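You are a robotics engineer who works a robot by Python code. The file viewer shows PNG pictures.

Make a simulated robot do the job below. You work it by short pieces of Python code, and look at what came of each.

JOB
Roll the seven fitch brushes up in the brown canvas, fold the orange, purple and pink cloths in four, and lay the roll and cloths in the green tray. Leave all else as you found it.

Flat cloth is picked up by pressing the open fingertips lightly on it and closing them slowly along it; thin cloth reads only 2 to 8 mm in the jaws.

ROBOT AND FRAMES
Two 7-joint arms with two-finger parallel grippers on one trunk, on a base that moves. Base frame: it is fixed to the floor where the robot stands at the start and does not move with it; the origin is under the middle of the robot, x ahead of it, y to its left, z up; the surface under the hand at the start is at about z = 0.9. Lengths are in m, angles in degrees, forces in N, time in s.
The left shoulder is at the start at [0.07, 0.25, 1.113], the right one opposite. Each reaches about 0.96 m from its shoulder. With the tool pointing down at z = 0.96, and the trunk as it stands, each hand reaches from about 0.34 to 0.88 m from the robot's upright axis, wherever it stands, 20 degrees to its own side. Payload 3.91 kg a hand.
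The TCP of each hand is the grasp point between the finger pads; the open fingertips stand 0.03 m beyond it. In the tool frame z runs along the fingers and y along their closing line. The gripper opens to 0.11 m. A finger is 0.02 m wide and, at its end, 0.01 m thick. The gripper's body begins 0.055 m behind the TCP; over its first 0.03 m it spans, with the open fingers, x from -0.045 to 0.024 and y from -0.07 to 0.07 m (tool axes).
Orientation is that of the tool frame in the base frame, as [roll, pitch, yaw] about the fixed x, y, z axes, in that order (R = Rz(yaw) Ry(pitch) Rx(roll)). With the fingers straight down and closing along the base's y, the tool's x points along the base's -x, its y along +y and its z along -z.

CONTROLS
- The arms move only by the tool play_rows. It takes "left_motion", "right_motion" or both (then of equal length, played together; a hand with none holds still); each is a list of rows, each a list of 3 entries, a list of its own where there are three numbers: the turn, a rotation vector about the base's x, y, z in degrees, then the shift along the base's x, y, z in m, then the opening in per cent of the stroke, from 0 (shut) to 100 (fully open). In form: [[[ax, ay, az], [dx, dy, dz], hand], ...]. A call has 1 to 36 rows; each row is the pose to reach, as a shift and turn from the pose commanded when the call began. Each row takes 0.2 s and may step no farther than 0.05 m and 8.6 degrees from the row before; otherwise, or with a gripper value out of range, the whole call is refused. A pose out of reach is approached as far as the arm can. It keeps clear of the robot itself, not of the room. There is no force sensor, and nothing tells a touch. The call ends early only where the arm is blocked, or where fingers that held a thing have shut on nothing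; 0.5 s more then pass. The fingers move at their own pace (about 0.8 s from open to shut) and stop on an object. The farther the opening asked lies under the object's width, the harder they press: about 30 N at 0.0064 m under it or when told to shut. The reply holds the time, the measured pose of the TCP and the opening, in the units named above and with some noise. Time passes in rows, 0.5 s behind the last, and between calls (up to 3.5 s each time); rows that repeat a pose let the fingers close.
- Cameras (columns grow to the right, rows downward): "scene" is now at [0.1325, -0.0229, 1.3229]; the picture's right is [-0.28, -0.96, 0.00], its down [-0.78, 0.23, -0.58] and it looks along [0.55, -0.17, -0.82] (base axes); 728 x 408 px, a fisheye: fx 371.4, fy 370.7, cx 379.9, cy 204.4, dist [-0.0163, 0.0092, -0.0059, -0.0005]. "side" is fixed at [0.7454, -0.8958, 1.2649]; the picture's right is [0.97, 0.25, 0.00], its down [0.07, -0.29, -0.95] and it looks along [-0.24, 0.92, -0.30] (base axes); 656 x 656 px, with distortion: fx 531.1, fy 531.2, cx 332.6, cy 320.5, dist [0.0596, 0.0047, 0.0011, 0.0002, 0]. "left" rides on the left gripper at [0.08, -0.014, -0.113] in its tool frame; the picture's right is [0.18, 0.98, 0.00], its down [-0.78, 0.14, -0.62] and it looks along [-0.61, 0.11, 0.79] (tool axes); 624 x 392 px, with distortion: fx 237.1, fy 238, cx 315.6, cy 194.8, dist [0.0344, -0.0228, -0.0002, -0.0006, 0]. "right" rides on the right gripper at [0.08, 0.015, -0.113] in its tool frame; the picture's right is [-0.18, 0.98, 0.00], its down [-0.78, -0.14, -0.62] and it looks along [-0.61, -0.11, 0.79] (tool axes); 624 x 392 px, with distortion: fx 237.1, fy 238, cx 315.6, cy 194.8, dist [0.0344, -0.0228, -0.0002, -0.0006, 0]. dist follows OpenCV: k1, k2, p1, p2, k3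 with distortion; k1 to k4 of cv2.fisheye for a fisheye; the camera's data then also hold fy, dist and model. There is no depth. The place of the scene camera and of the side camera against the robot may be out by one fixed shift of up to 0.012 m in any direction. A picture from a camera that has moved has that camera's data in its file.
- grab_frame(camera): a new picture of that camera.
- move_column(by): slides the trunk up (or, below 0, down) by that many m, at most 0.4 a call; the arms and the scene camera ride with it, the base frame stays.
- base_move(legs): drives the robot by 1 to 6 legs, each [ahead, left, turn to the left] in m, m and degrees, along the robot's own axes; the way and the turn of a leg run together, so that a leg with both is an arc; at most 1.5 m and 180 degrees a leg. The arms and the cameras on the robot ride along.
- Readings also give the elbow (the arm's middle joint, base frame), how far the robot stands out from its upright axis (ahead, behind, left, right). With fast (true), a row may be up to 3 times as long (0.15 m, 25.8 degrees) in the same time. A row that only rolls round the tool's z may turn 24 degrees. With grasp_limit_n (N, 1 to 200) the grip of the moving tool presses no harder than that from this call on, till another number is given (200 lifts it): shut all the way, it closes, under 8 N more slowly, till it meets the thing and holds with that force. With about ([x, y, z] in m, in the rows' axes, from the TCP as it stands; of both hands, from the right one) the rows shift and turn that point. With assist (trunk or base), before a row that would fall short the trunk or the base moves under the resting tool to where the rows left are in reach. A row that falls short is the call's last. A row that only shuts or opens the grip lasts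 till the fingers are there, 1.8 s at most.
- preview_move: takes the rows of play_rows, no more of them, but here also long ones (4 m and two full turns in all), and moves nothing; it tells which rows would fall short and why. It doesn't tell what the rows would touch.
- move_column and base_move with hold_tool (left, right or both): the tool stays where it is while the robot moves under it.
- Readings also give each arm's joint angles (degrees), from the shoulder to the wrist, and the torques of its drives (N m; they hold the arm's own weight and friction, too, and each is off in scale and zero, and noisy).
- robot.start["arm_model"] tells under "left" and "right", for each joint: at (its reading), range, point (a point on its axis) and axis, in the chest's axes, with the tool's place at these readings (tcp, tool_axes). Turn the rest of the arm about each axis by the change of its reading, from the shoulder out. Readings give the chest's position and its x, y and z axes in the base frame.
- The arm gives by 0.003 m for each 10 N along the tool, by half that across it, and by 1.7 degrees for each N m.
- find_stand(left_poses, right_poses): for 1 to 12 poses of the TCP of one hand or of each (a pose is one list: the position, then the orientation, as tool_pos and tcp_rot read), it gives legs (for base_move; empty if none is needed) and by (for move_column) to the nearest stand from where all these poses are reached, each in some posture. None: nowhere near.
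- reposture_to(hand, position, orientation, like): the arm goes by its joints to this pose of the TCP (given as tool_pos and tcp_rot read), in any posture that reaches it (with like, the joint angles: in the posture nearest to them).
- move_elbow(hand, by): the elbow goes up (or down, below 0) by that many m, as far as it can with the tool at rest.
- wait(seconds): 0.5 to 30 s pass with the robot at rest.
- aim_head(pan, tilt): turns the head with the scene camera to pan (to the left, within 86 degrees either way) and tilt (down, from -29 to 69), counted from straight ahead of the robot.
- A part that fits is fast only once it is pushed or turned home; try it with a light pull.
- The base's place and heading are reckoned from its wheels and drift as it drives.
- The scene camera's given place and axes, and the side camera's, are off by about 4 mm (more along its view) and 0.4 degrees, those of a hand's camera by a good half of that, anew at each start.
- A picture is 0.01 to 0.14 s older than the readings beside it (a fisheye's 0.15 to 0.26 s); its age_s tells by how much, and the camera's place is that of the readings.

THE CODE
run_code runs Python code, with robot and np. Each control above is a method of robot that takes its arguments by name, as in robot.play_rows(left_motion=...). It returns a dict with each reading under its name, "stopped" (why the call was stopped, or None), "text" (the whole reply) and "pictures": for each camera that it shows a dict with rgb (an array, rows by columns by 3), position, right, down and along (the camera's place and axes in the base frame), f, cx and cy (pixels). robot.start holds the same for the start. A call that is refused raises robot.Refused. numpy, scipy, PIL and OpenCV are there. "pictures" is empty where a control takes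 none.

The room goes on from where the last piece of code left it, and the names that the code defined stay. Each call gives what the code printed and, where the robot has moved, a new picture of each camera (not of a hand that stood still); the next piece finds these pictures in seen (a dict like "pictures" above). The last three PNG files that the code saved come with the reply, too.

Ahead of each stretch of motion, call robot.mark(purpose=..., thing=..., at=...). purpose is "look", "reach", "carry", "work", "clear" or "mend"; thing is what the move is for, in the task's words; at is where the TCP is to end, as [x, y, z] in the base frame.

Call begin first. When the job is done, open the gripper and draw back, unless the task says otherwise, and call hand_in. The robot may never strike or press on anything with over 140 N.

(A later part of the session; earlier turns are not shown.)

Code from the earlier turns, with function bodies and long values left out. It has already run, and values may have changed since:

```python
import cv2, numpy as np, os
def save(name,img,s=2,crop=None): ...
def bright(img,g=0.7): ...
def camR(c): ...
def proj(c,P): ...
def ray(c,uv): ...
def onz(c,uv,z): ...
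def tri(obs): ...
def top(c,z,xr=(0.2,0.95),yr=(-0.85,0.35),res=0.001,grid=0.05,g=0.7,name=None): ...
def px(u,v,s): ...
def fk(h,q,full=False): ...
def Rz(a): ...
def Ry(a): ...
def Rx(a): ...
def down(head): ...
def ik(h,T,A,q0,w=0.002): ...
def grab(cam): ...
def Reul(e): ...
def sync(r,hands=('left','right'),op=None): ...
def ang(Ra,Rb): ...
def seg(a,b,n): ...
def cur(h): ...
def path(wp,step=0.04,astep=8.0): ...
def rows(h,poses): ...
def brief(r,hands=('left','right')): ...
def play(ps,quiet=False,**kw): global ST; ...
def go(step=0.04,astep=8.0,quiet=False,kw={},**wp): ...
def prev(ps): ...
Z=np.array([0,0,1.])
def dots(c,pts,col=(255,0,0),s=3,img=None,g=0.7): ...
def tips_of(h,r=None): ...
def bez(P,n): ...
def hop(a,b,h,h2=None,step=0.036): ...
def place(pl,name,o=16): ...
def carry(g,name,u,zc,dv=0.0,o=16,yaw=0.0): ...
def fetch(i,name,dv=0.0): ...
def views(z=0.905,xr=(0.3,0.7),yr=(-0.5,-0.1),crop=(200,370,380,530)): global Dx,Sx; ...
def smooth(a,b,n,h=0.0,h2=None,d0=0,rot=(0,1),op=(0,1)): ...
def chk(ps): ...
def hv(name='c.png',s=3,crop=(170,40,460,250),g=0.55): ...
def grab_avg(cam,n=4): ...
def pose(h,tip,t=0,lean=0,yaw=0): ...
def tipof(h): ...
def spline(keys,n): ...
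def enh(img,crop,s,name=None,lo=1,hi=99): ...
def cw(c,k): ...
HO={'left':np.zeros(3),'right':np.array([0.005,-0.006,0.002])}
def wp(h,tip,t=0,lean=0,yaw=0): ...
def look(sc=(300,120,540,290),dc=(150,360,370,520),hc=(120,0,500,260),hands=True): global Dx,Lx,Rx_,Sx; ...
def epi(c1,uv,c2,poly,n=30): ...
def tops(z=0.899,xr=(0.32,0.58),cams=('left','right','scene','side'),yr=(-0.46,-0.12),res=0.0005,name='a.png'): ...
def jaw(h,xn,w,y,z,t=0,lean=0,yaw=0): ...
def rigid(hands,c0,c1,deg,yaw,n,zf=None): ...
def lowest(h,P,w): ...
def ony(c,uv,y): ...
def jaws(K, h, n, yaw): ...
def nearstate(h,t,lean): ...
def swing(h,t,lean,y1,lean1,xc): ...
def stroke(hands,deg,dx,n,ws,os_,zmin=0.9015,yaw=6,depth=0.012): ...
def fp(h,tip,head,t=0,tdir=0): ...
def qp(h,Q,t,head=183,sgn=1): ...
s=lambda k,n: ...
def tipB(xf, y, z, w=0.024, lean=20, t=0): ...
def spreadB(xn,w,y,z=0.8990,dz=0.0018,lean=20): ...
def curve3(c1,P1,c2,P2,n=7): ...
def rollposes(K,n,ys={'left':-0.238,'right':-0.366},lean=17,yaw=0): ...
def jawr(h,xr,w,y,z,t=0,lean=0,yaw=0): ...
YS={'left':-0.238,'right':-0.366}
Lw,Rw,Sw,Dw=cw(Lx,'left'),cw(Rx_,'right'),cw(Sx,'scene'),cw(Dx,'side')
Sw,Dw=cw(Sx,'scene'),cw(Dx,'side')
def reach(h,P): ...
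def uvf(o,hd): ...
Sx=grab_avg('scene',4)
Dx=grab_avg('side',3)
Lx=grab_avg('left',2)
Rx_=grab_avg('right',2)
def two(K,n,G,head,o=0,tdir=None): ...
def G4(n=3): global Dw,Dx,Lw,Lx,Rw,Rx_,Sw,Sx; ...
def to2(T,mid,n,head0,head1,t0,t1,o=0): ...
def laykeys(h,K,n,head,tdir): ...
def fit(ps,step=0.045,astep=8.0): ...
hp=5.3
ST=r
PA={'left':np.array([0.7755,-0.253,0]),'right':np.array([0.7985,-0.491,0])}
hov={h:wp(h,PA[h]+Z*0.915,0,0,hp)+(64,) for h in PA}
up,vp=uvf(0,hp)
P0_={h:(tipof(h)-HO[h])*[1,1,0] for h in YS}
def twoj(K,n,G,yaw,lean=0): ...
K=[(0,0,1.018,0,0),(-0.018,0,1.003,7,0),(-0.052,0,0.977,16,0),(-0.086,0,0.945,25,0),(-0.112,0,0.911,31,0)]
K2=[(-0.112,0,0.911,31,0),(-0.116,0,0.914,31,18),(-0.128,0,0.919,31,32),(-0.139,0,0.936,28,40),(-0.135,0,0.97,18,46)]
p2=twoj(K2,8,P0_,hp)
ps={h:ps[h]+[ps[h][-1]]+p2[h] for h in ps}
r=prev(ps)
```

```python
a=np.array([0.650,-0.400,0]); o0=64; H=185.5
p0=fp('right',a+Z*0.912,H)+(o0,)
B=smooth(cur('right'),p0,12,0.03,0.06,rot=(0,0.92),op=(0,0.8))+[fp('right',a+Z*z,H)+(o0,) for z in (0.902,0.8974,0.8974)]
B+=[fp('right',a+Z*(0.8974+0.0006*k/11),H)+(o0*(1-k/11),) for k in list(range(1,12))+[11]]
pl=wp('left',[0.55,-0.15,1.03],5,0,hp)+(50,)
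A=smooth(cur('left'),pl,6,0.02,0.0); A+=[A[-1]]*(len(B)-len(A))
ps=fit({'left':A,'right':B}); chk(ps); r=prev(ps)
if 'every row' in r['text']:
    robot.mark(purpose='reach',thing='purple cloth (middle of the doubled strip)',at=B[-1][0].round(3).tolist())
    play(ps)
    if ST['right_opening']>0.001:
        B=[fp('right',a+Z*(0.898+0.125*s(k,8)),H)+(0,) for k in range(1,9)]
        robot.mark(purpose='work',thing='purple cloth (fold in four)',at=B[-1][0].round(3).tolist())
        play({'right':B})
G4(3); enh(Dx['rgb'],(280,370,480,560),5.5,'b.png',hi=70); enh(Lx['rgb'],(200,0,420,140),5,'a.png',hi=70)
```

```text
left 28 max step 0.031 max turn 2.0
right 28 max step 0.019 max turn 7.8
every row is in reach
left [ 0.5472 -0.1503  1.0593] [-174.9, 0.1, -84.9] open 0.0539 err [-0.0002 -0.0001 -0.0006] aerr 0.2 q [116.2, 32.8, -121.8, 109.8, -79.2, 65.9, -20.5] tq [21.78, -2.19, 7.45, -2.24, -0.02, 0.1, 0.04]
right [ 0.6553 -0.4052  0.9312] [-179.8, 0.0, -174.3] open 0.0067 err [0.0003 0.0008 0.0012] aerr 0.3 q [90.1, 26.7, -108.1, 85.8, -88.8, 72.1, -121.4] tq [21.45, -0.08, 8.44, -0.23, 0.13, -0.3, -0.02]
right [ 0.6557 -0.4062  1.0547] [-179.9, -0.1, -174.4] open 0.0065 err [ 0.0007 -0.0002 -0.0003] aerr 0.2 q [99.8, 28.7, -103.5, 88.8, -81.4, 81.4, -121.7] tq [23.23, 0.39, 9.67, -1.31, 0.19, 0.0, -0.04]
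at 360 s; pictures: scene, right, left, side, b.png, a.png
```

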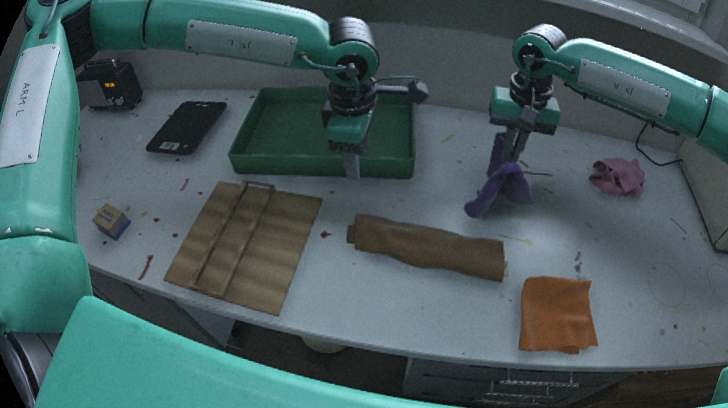

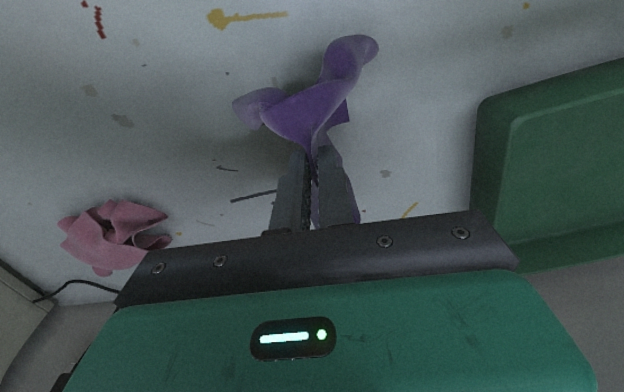

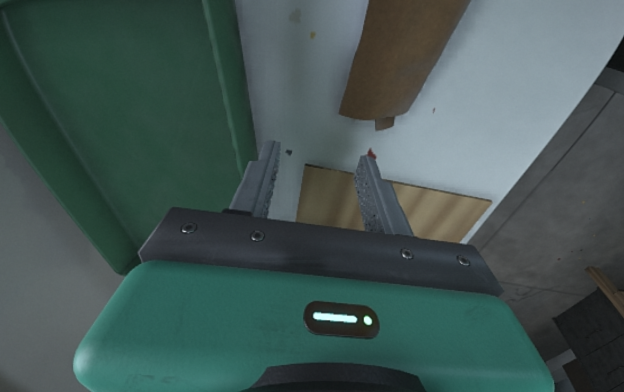

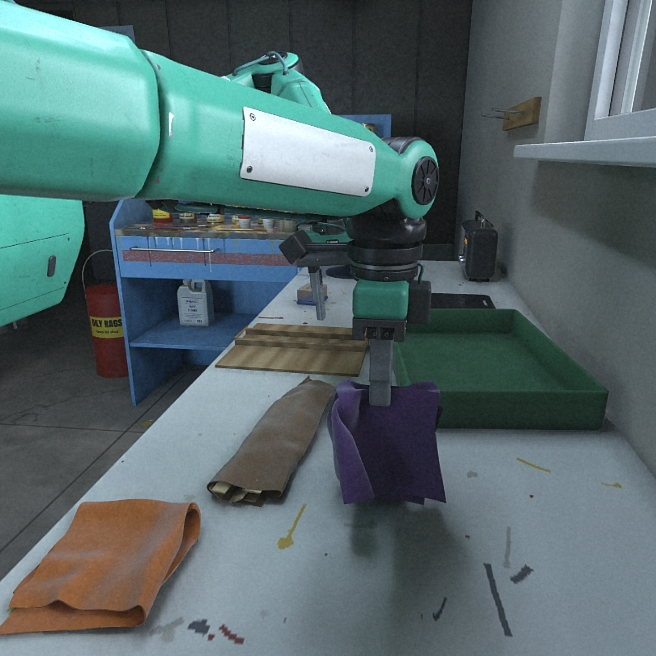

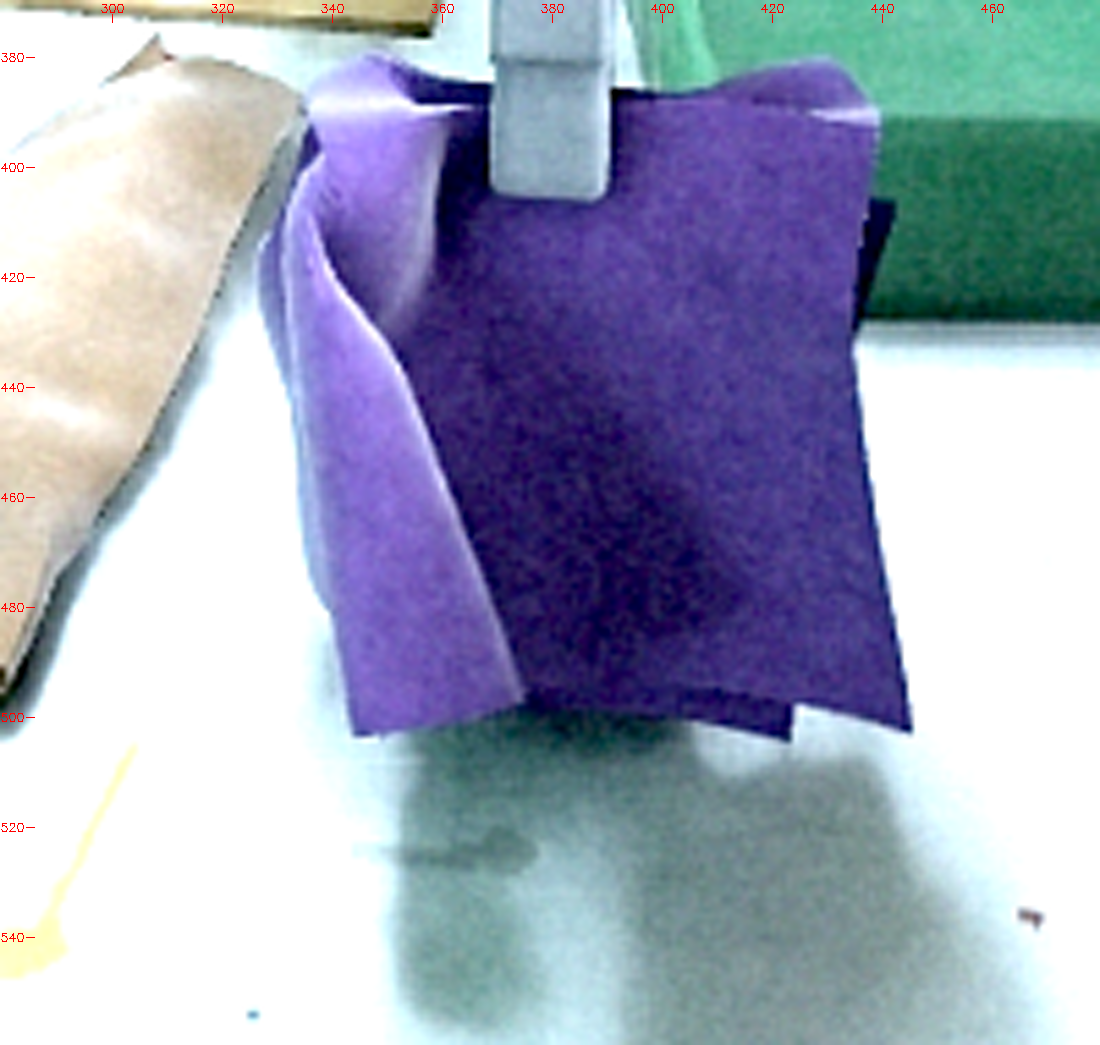

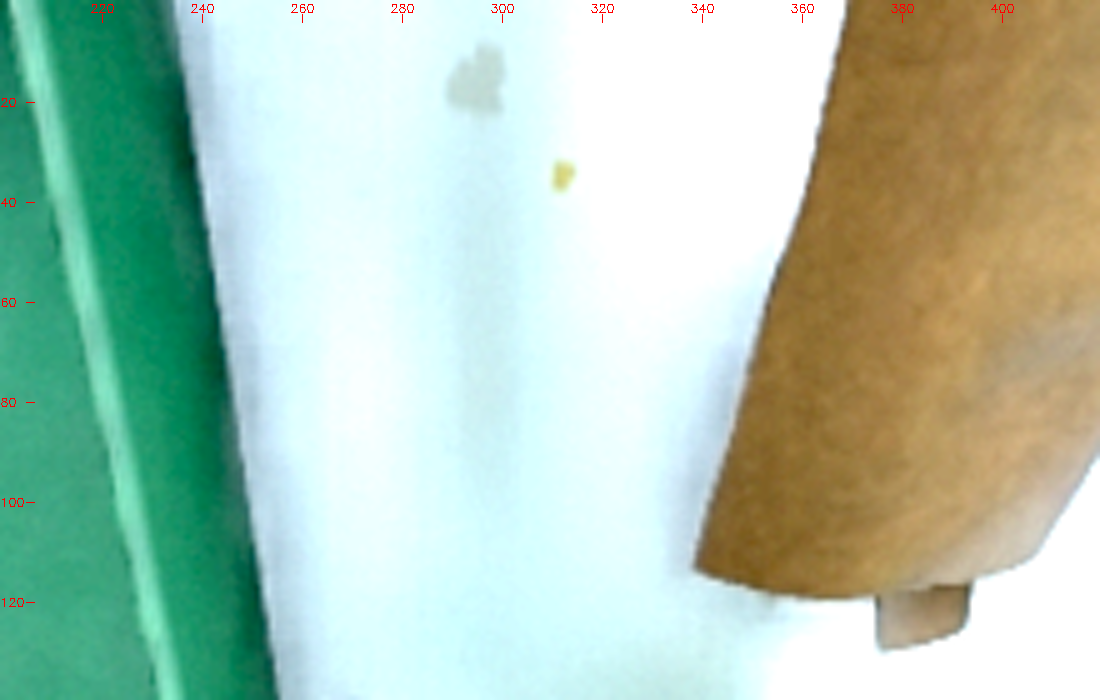

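```python
G4(8)
enh(Rx_['rgb'],(220,20,400,235),5.5,'a.png',hi=55); enh(Sx['rgb'],(450,120,560,230),10,'b.png',hi=50)
print('right flare',tri([(Rw,(233,104)),(Dw,(374,496)),(Sw,(531,203))]))
print('left flare',tri([(Rw,(370,40)),(Sw,(468,214))]))
for uv in [(233,104),(248,127),(278,88),(378,48),(345,36),(349,120)]: print(uv,onz(Rw,uv,0.92).round(3))
```

```text
right flare (array([ 0.6399, -0.4677,  0.944 ]), [0.0108, 0.0167, 0.0089])
left flare (array([ 0.5969, -0.3482,  0.9058]), [0.0015, 0.0015])
(233, 104) [ 0.639 -0.484  0.92 ]
(248, 127) [ 0.663 -0.475  0.92 ]
(278, 88) [ 0.627 -0.436  0.92 ]
(378, 48) [ 0.602 -0.342  0.92 ]
(345, 36) [ 0.591 -0.371  0.92 ]
(349, 120) [ 0.664 -0.367  0.92 ]
at 360 s; pictures: a.png, b.png
```

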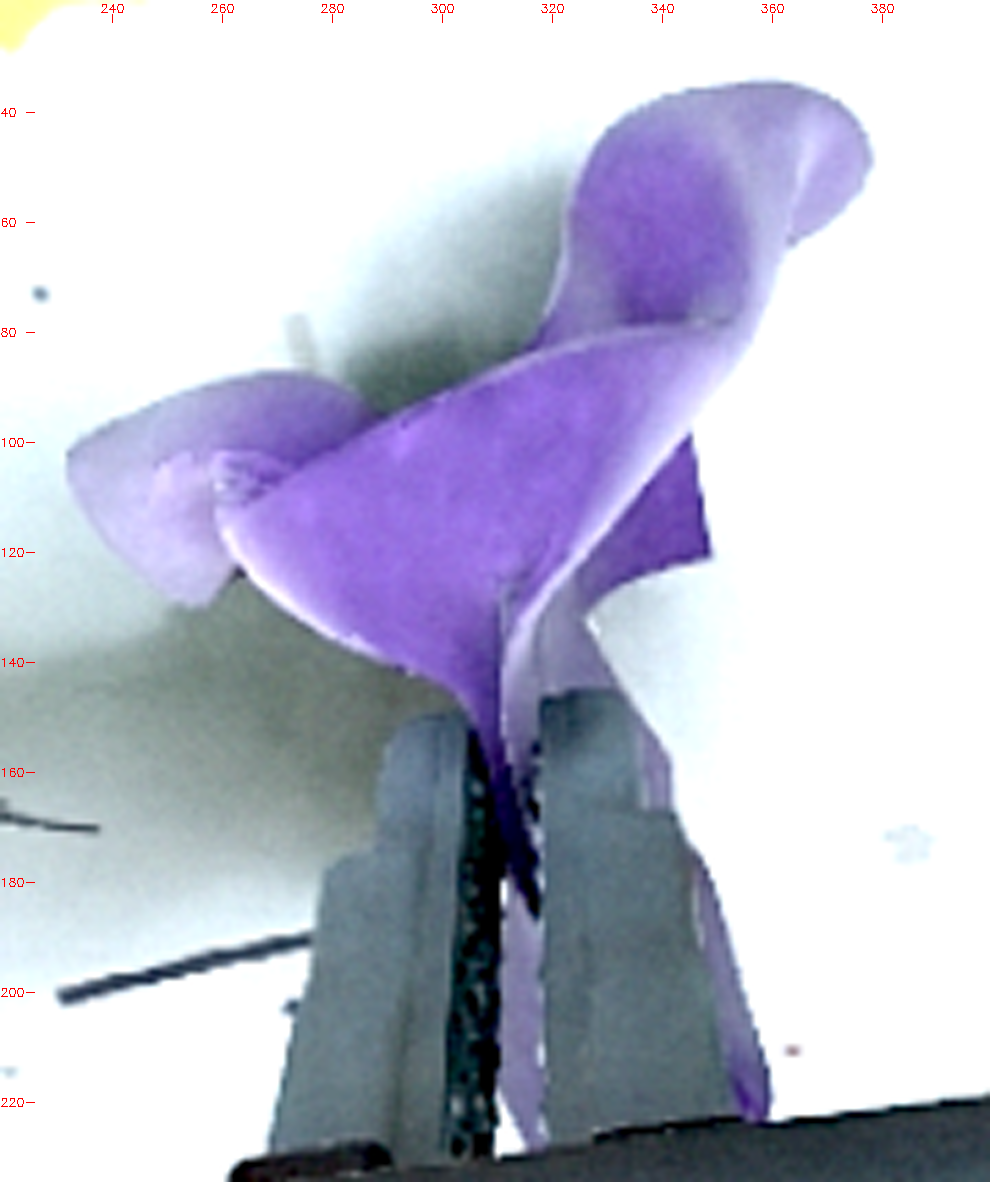

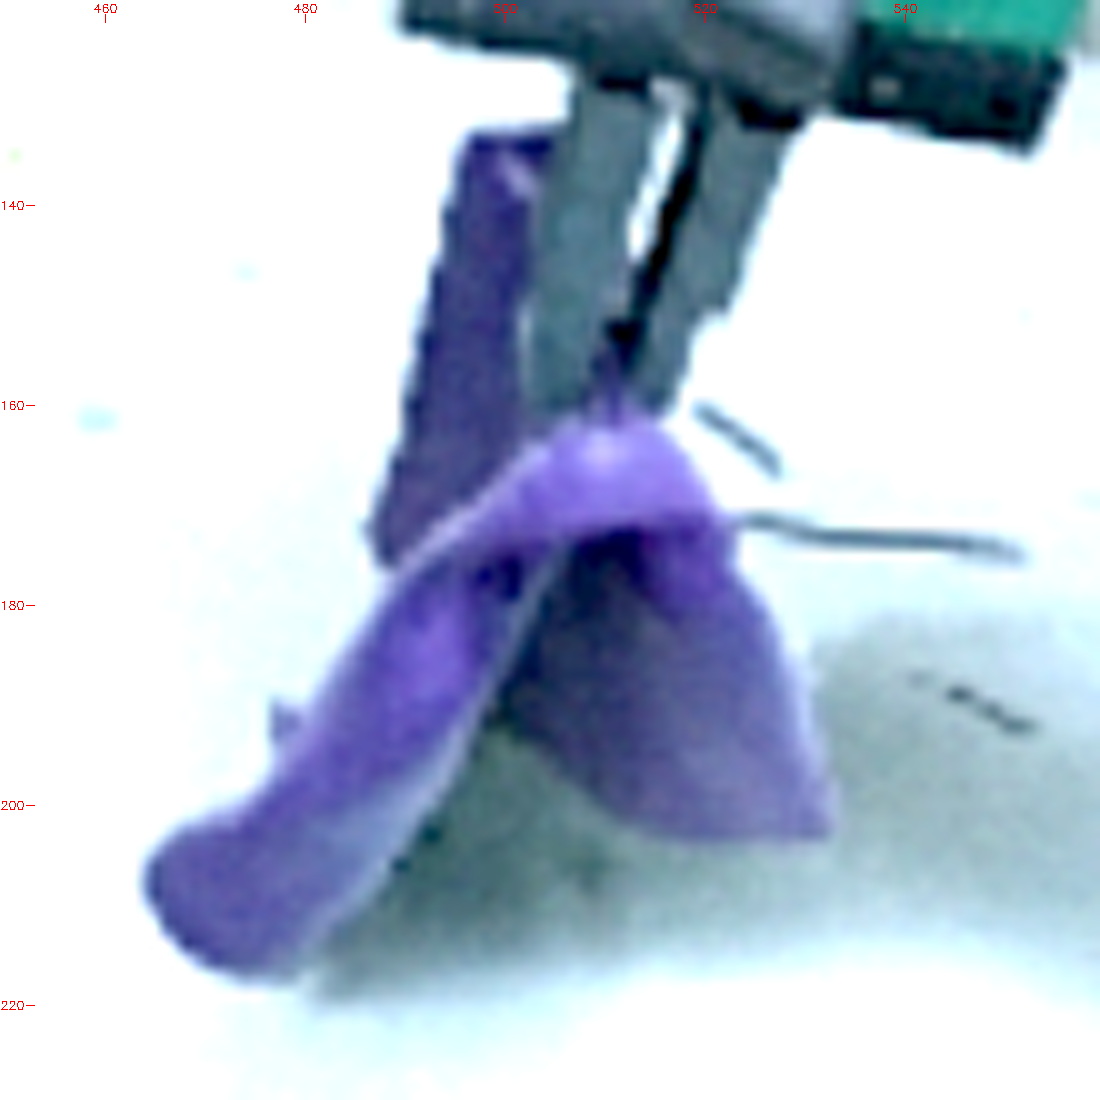

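```python
t0=tipof('right')-HO['right']
K=[(t0[0],t0[1],t0[2],0,0),(0.655,-0.465,1.034,0,0),(0.660,-0.520,1.028,2,0),(0.659,-0.505,1.004,11,0),(0.655,-0.465,0.976,21,0),(0.651,-0.422,0.944,30,0),(0.648,-0.385,0.914,35,0)]
B=laykeys('right',K,16,H,H-270); chk({'right':B}); r=prev({'right':B}); print(lowest('right',B[-1],0.006))
if 'every row' in r['text']:
    robot.mark(purpose='work',thing='purple cloth (fold in four)',at=B[-1][0].round(3).tolist())
    play({'right':B})
G4(3); enh(Dx['rgb'],(280,400,480,600),5.5,'b.png',hi=70)
```

```text
right 16 max step 0.027 max turn 3.9
every row is in reach
[0.9065, 0.9423]
right [ 0.6513 -0.3738  0.9402] [-145.1, 0.1, -174.7] open 0.0063 err [-0.0001  0.0001 -0.0004] aerr 0.2 q [92.4, 6.5, -117.1, 73.8, -94.2, 96.9, -113.1] tq [24.49, 0.22, 8.46, -1.28, -0.09, 0.41, -0.13]
at 364 s; pictures: scene, right, side, b.png
```

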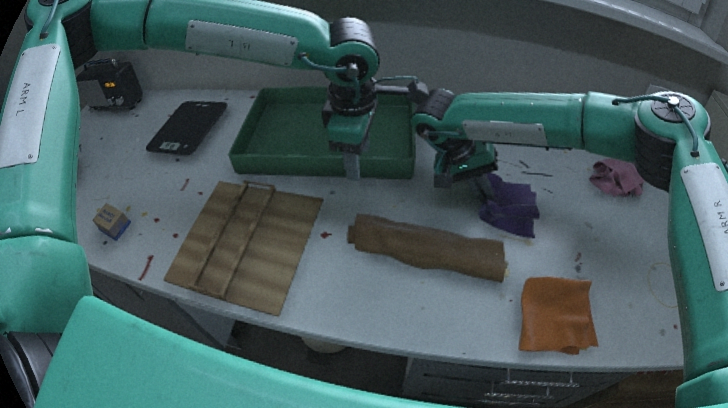

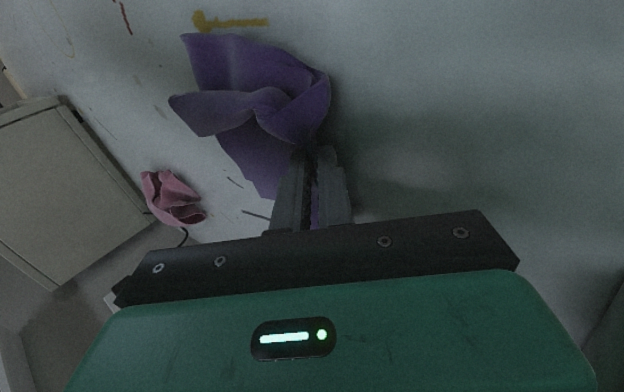

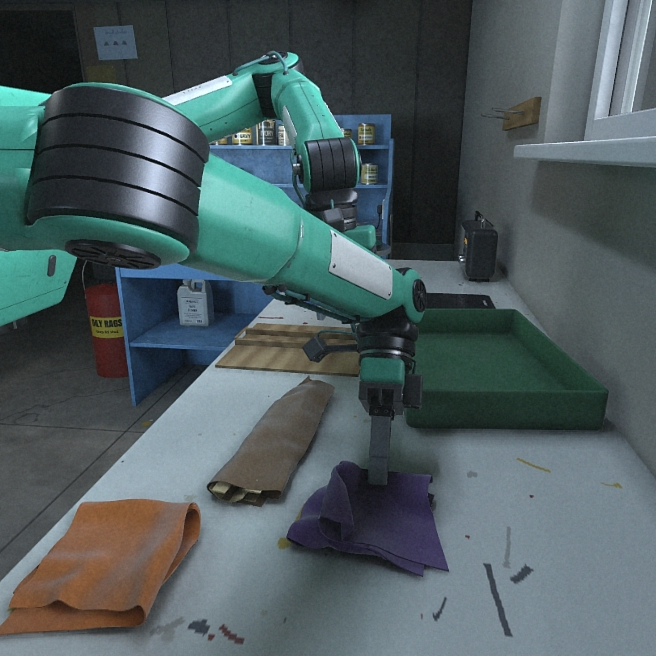

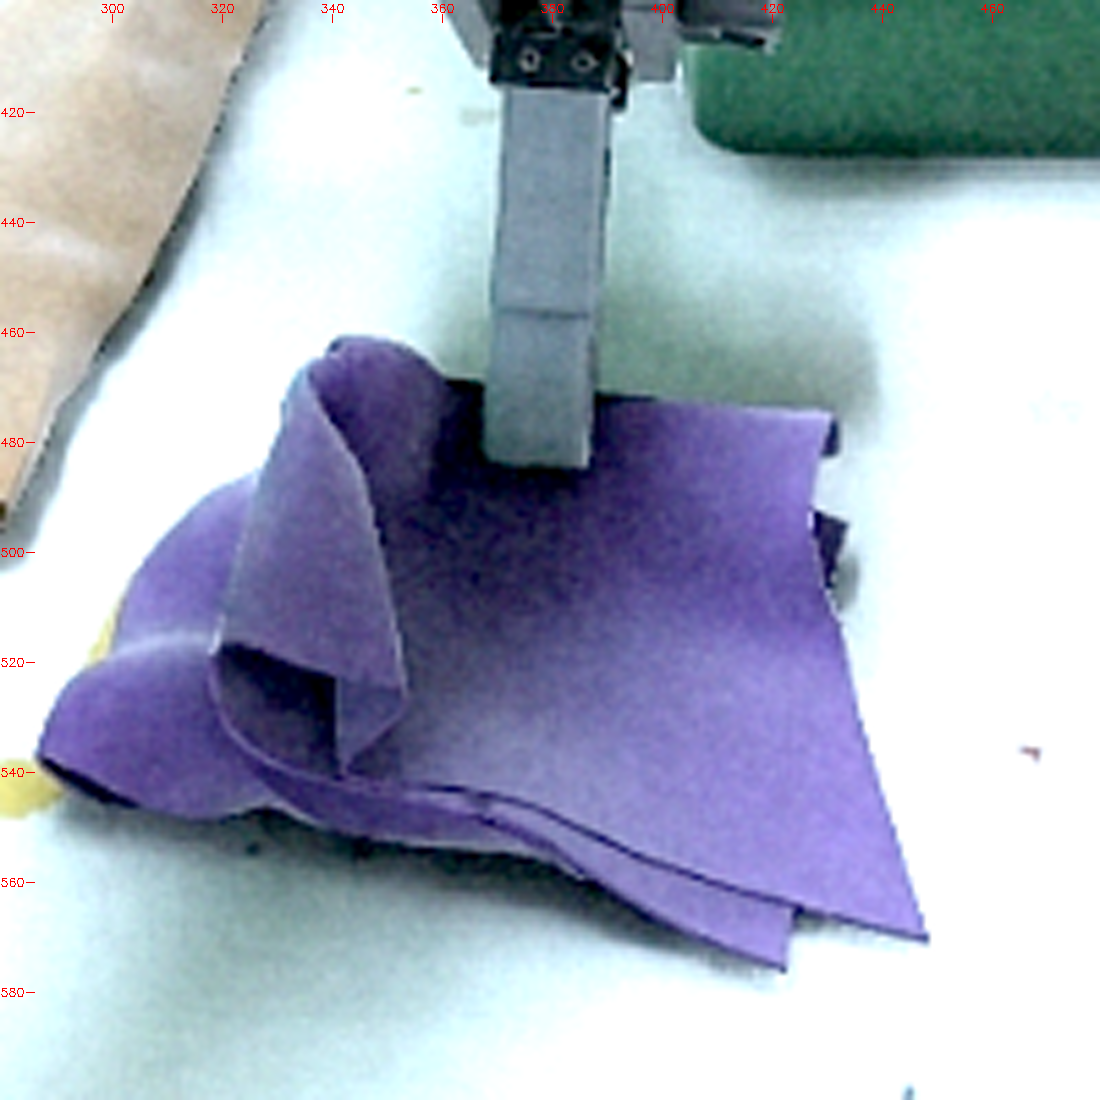

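```python
K=[(0.648,-0.385,0.914,35,0),(0.6476,-0.381,0.917,35,18),(0.646,-0.368,0.922,34,34),(0.645,-0.356,0.940,28,42),(0.645,-0.365,0.972,14,40),(0.645,-0.40,0.992,0,30)]
ps=fit({'right':laykeys('right',K,10,H,H-270)}); chk(ps)
robot.mark(purpose='clear',thing='purple cloth',at=ps['right'][-1][0].round(3).tolist())
play(ps)
G4(5); enh(Dx['rgb'],(280,430,480,600),5.5,'b.png',hi=70); tops(z=0.905,xr=(0.54,0.76),yr=(-0.56,-0.32),res=0.0005,cams=('right','scene','side'),name='a.png')
```

```text
right 10 max step 0.027 max turn 7.7
right [ 0.6503 -0.4065  1.0235] [-179.9, 0.2, -174.4] open 0.0328 err [ 0.0003 -0.0005 -0.0005] aerr 0.2 q [95.6, 29.3, -102.2, 90.0, -85.5, 80.5, -120.4] tq [22.53, -0.14, 9.54, -0.93, 0.19, 0.06, -0.03]
at 367 s; pictures: scene, right, side, b.png, a.png
```

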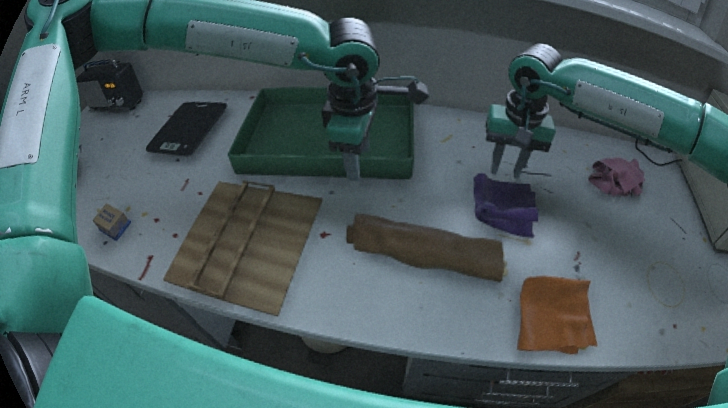

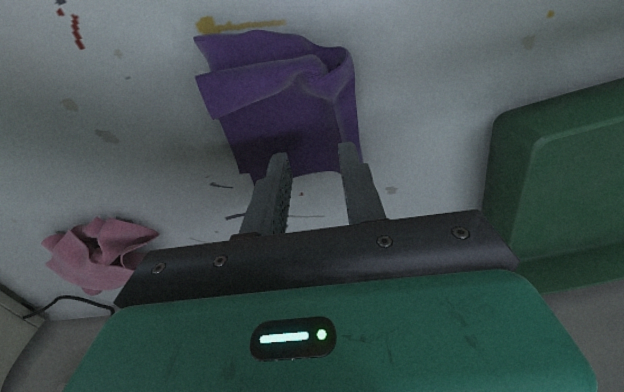

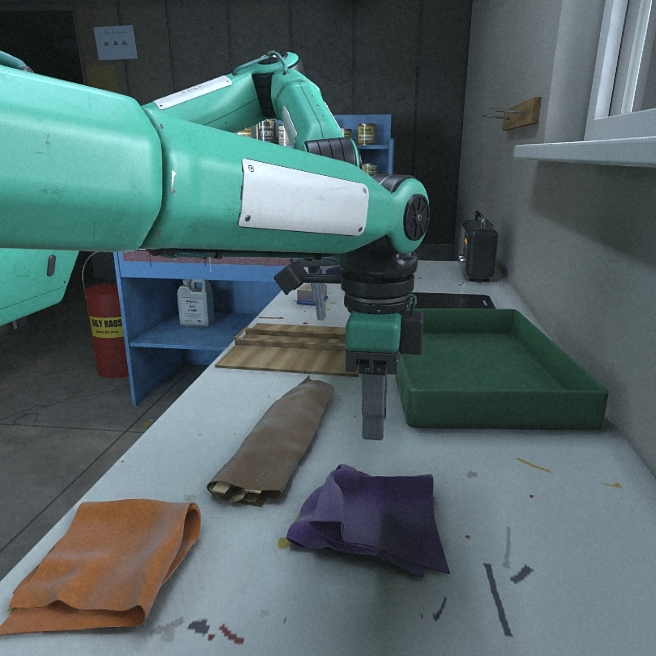

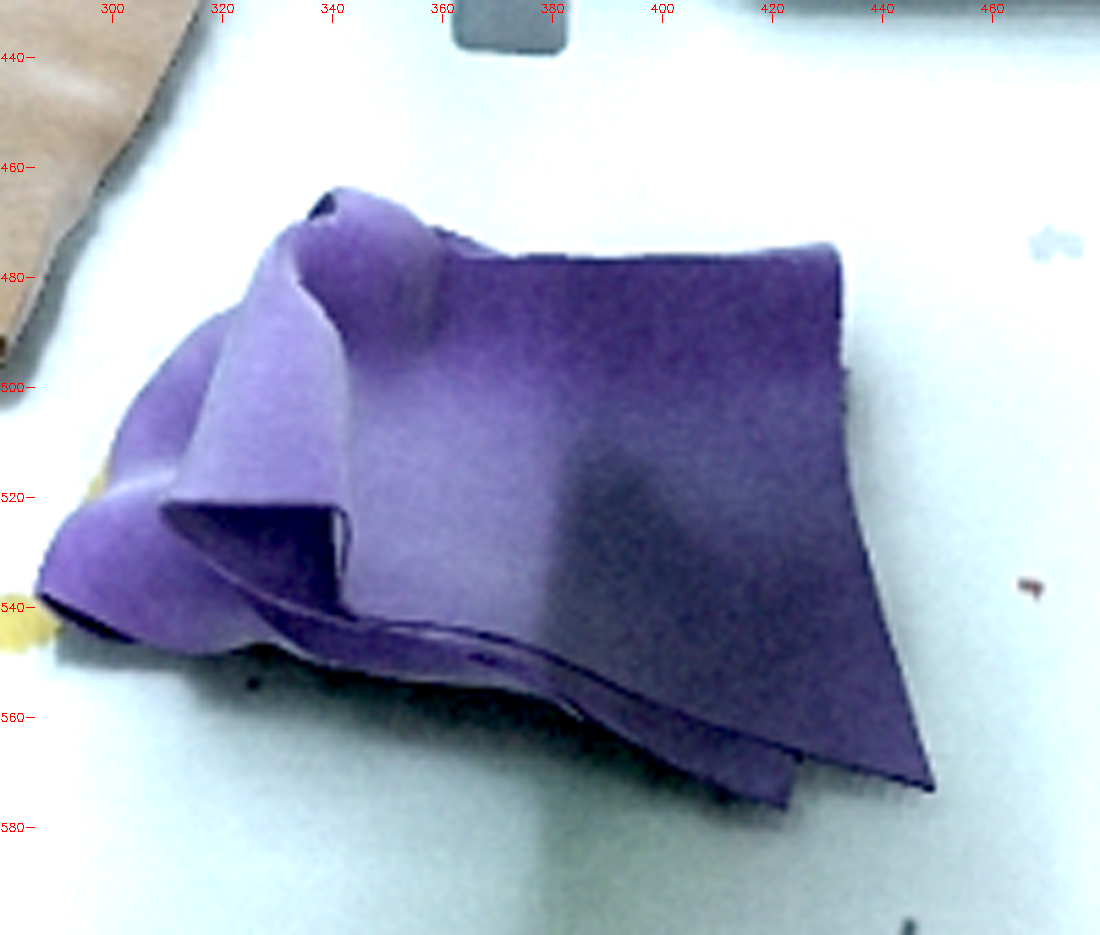

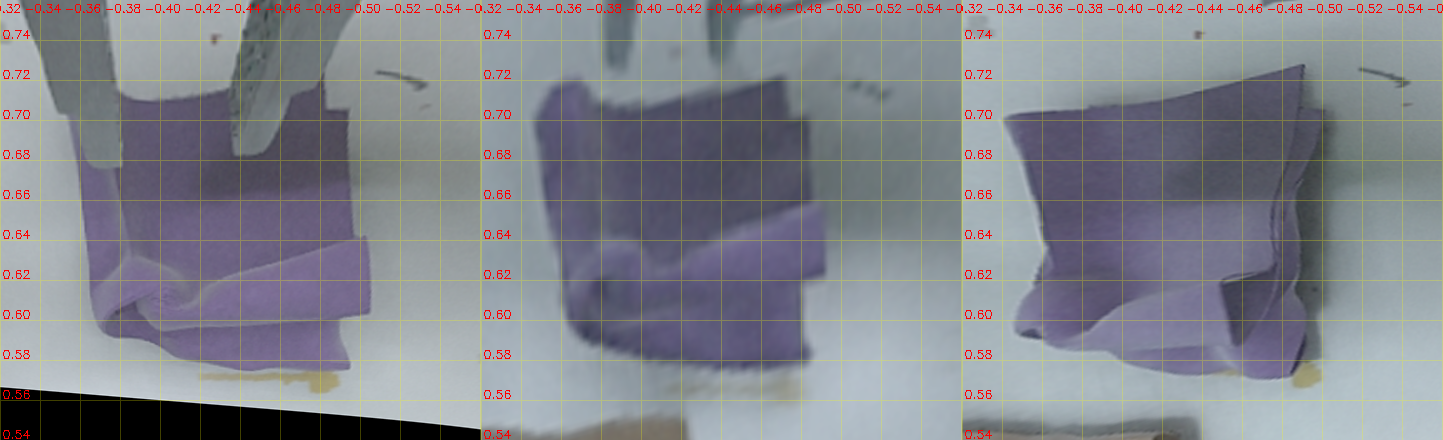

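```python
K=[(0.645,-0.40,0.992,0,30),(0.662,-0.44,0.955,0,32),(0.662,-0.455,0.919,0,32),(0.640,-0.457,0.9165,0,32),(0.612,-0.459,0.917,0,32),(0.585,-0.461,0.917,0,32),(0.562,-0.465,0.926,0,32),(0.556,-0.50,0.975,0,32)]
ps=fit({'right':laykeys('right',K,16,H,0)}); chk(ps)
robot.mark(purpose='mend',thing='purple cloth (stroke the curled crease flat)',at=ps['right'][-1][0].round(3).tolist())
play(ps)
G4(5); enh(Dx['rgb'],(260,430,480,600),5.5,'b.png',hi=70); tops(z=0.905,xr=(0.52,0.76),yr=(-0.56,-0.32),res=0.0005,cams=('right','scene','side'),name='a.png')
```

```text
right 16 max step 0.035 max turn 0.0
right [ 0.561  -0.507   1.0067] [179.9, 0.3, -174.3] open 0.0348 err [-0.     -0.001  -0.0003] aerr 0.4 q [96.0, 47.6, -104.6, 112.1, -90.5, 78.9, -116.2] tq [18.9, -0.71, 9.63, -0.2, 0.22, -0.02, -0.11]
at 370 s; pictures: scene, right, side, b.png, a.png
```

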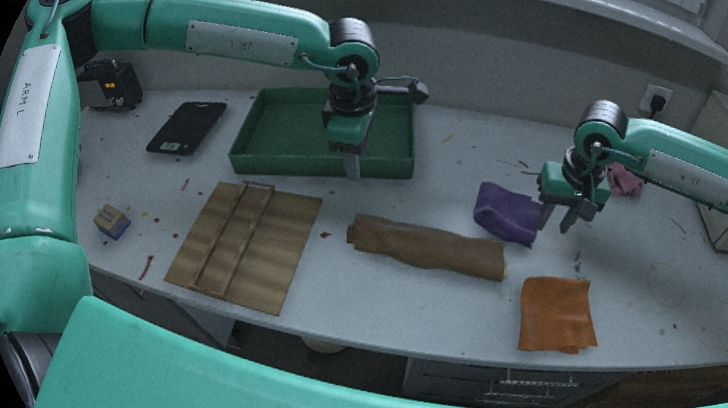

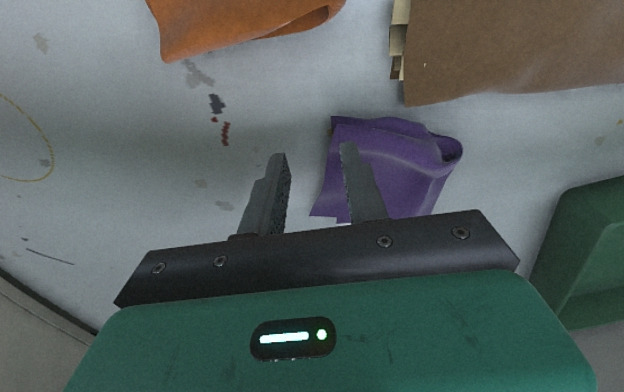

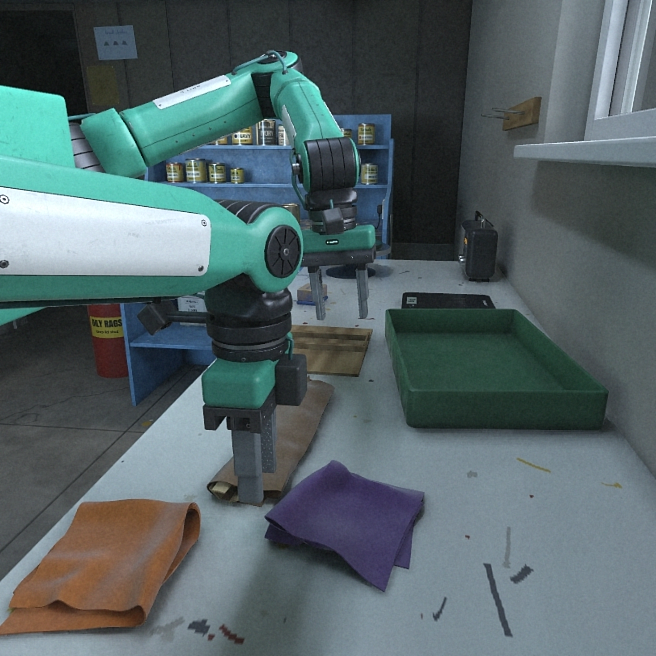

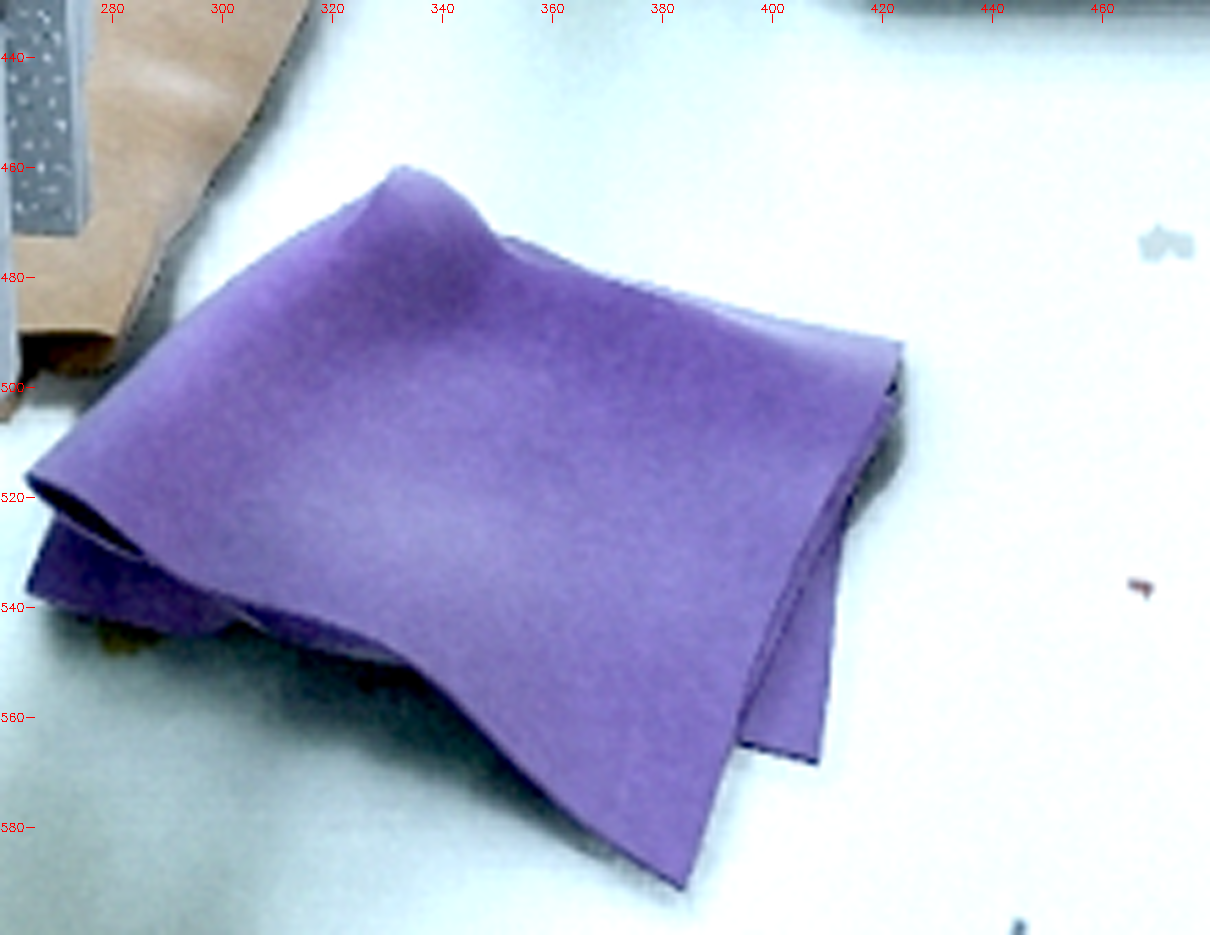

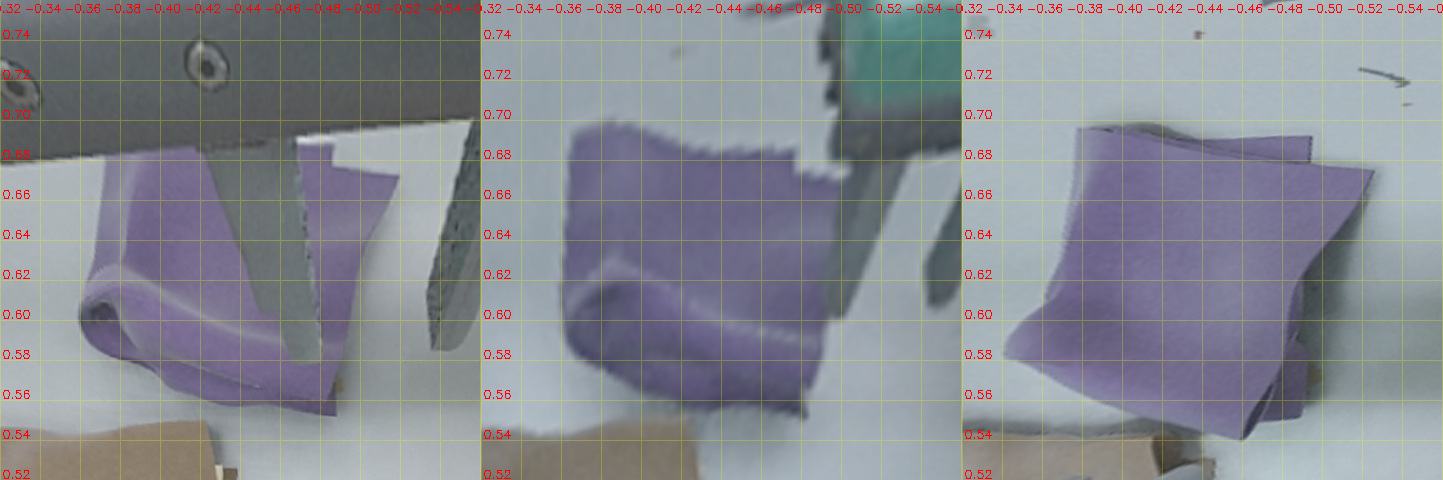

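```python
robot.mark(purpose='reach',thing='pink cloth',at=[0.575,-0.86,1.005])
r=robot.base_move(legs=[[-0.018,-0.36,0]]); ST=r; sync(r); brief(r); print(r['stopped'],r['chest position'],r['chest axes'])
G4(8)
enh(Sx['rgb'],(380,110,520,210),8,'a.png',hi=60)
```

```text
left [ 0.5613 -0.5098  1.0594] [-174.9, 0.2, -84.7] open 0.0539 err [0. 0. 0.] aerr 0.0 q [116.0, 32.7, -121.8, 109.7, -79.3, 65.8, -20.5] tq [22.79, -1.64, 6.45, -1.74, -0.14, 0.03, -0.02]
right [ 0.5759 -0.8659  1.0063] [180.0, 0.2, -174.1] open 0.0348 err [0. 0. 0.] aerr 0.0 q [96.0, 47.6, -104.6, 112.1, -90.4, 79.0, -116.3] tq [18.4, -0.72, 9.64, 0.28, 0.14, -0.09, -0.04]
None [0.0269, -0.7037, 1.2439] [[0.9953, 0.097, -0.004], [-0.097, 0.9953, 0.001], [0.0041, -0.0006, 1.0]]
at 373 s; pictures: scene, right, left, side, a.png
```

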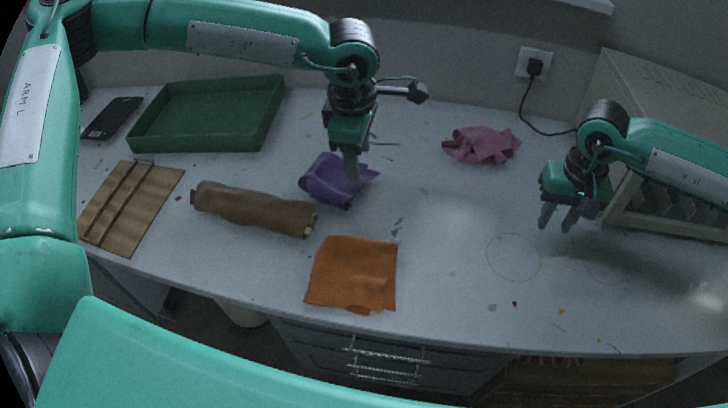

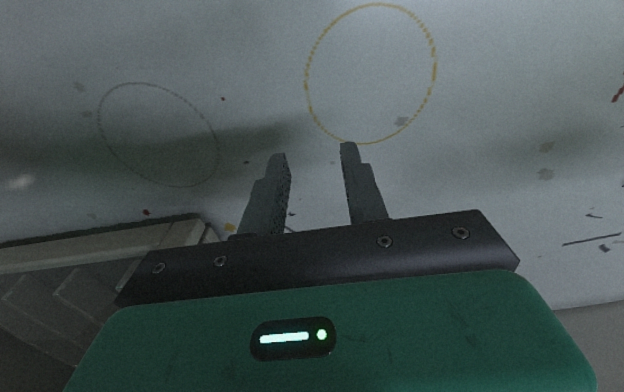

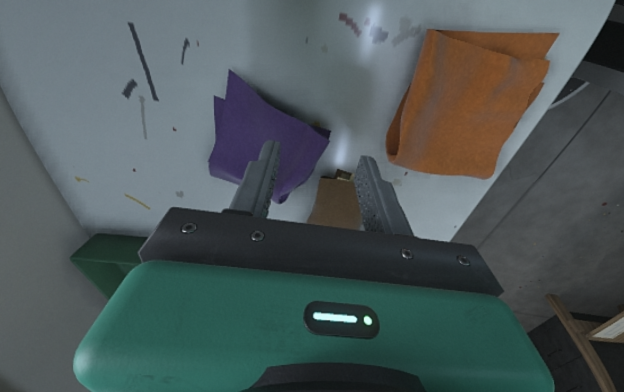

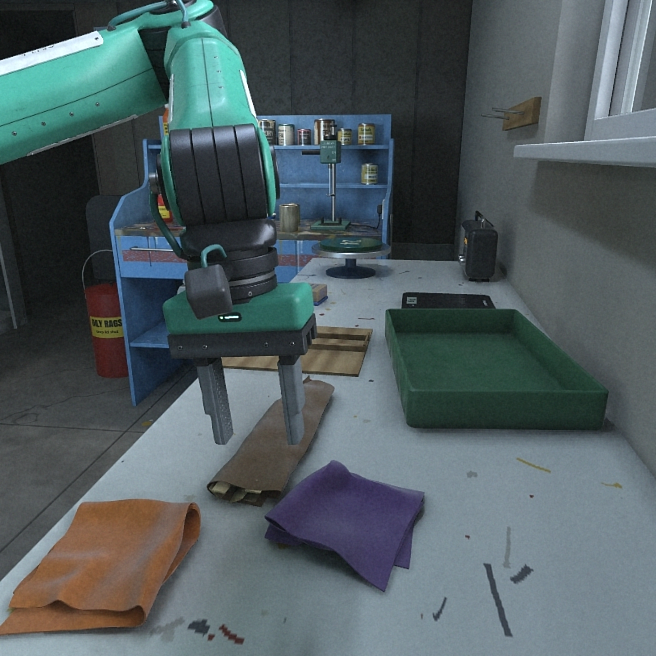

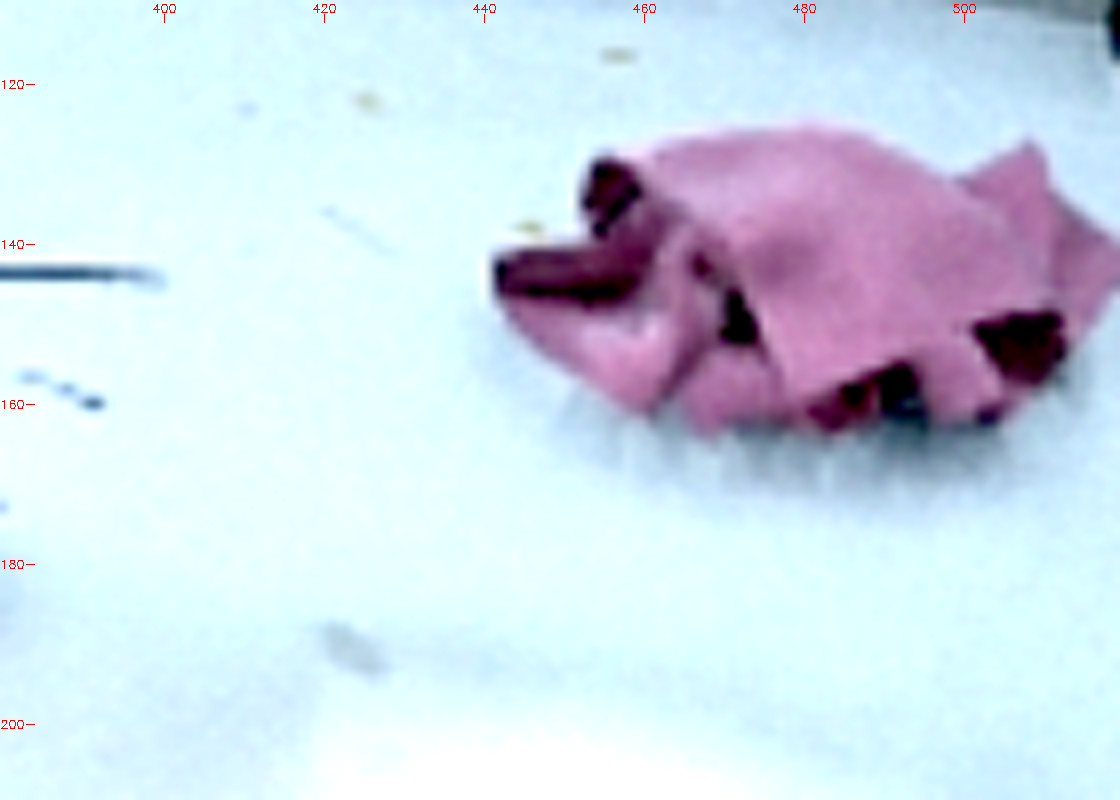

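```python
for uv in [(478,158),(508,128),(521,143),(441,143),(470,164)]: print(uv,[onz(Sw,uv,z).round(3).tolist() for z in (0.90,0.92,0.94)])
pr=fp('right',[0.815,-0.735,1.0],185.5,12,5.5)+(45,)
ps=fit({'right':smooth(cur('right'),pr,9,0.02,0.0)}); chk(ps); r=prev(ps)
if 'every row' in r['text']:
    robot.mark(purpose='reach',thing='pink cloth (a corner)',at=pr[0].round(3).tolist())
    play(ps)
G4(8); enh(Rx_['rgb'],(220,50,420,230),6,'a.png',hi=55); enh(Sx['rgb'],(430,110,535,180),10,'b.png',hi=60)
```

```text
(478, 158) [[0.785, -0.708, 0.9], [0.762, -0.707, 0.92], [0.739, -0.706, 0.94]]
(508, 128) [[0.927, -0.772, 0.9], [0.899, -0.768, 0.92], [0.871, -0.765, 0.94]]
(521, 143) [[0.878, -0.808, 0.9], [0.852, -0.803, 0.92], [0.825, -0.798, 0.94]]
(441, 143) [[0.808, -0.617, 0.9], [0.784, -0.619, 0.92], [0.761, -0.621, 0.94]]
(470, 164) [[0.759, -0.693, 0.9], [0.737, -0.692, 0.92], [0.715, -0.692, 0.94]]
right 9 max step 0.039 max turn 1.3
every row is in reach
right [ 0.8136 -0.7396  1.031 ] [-179.7, 11.8, -174.5] open 0.0479 err [-0.0002  0.002  -0.0003] aerr 0.4 q [93.1, 17.2, -100.1, 61.0, -91.6, 74.9, -135.2] tq [27.29, 0.5, 8.52, -1.35, -0.1, -0.32, -0.07]
at 375 s; pictures: scene, right, side, a.png, b.png
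```

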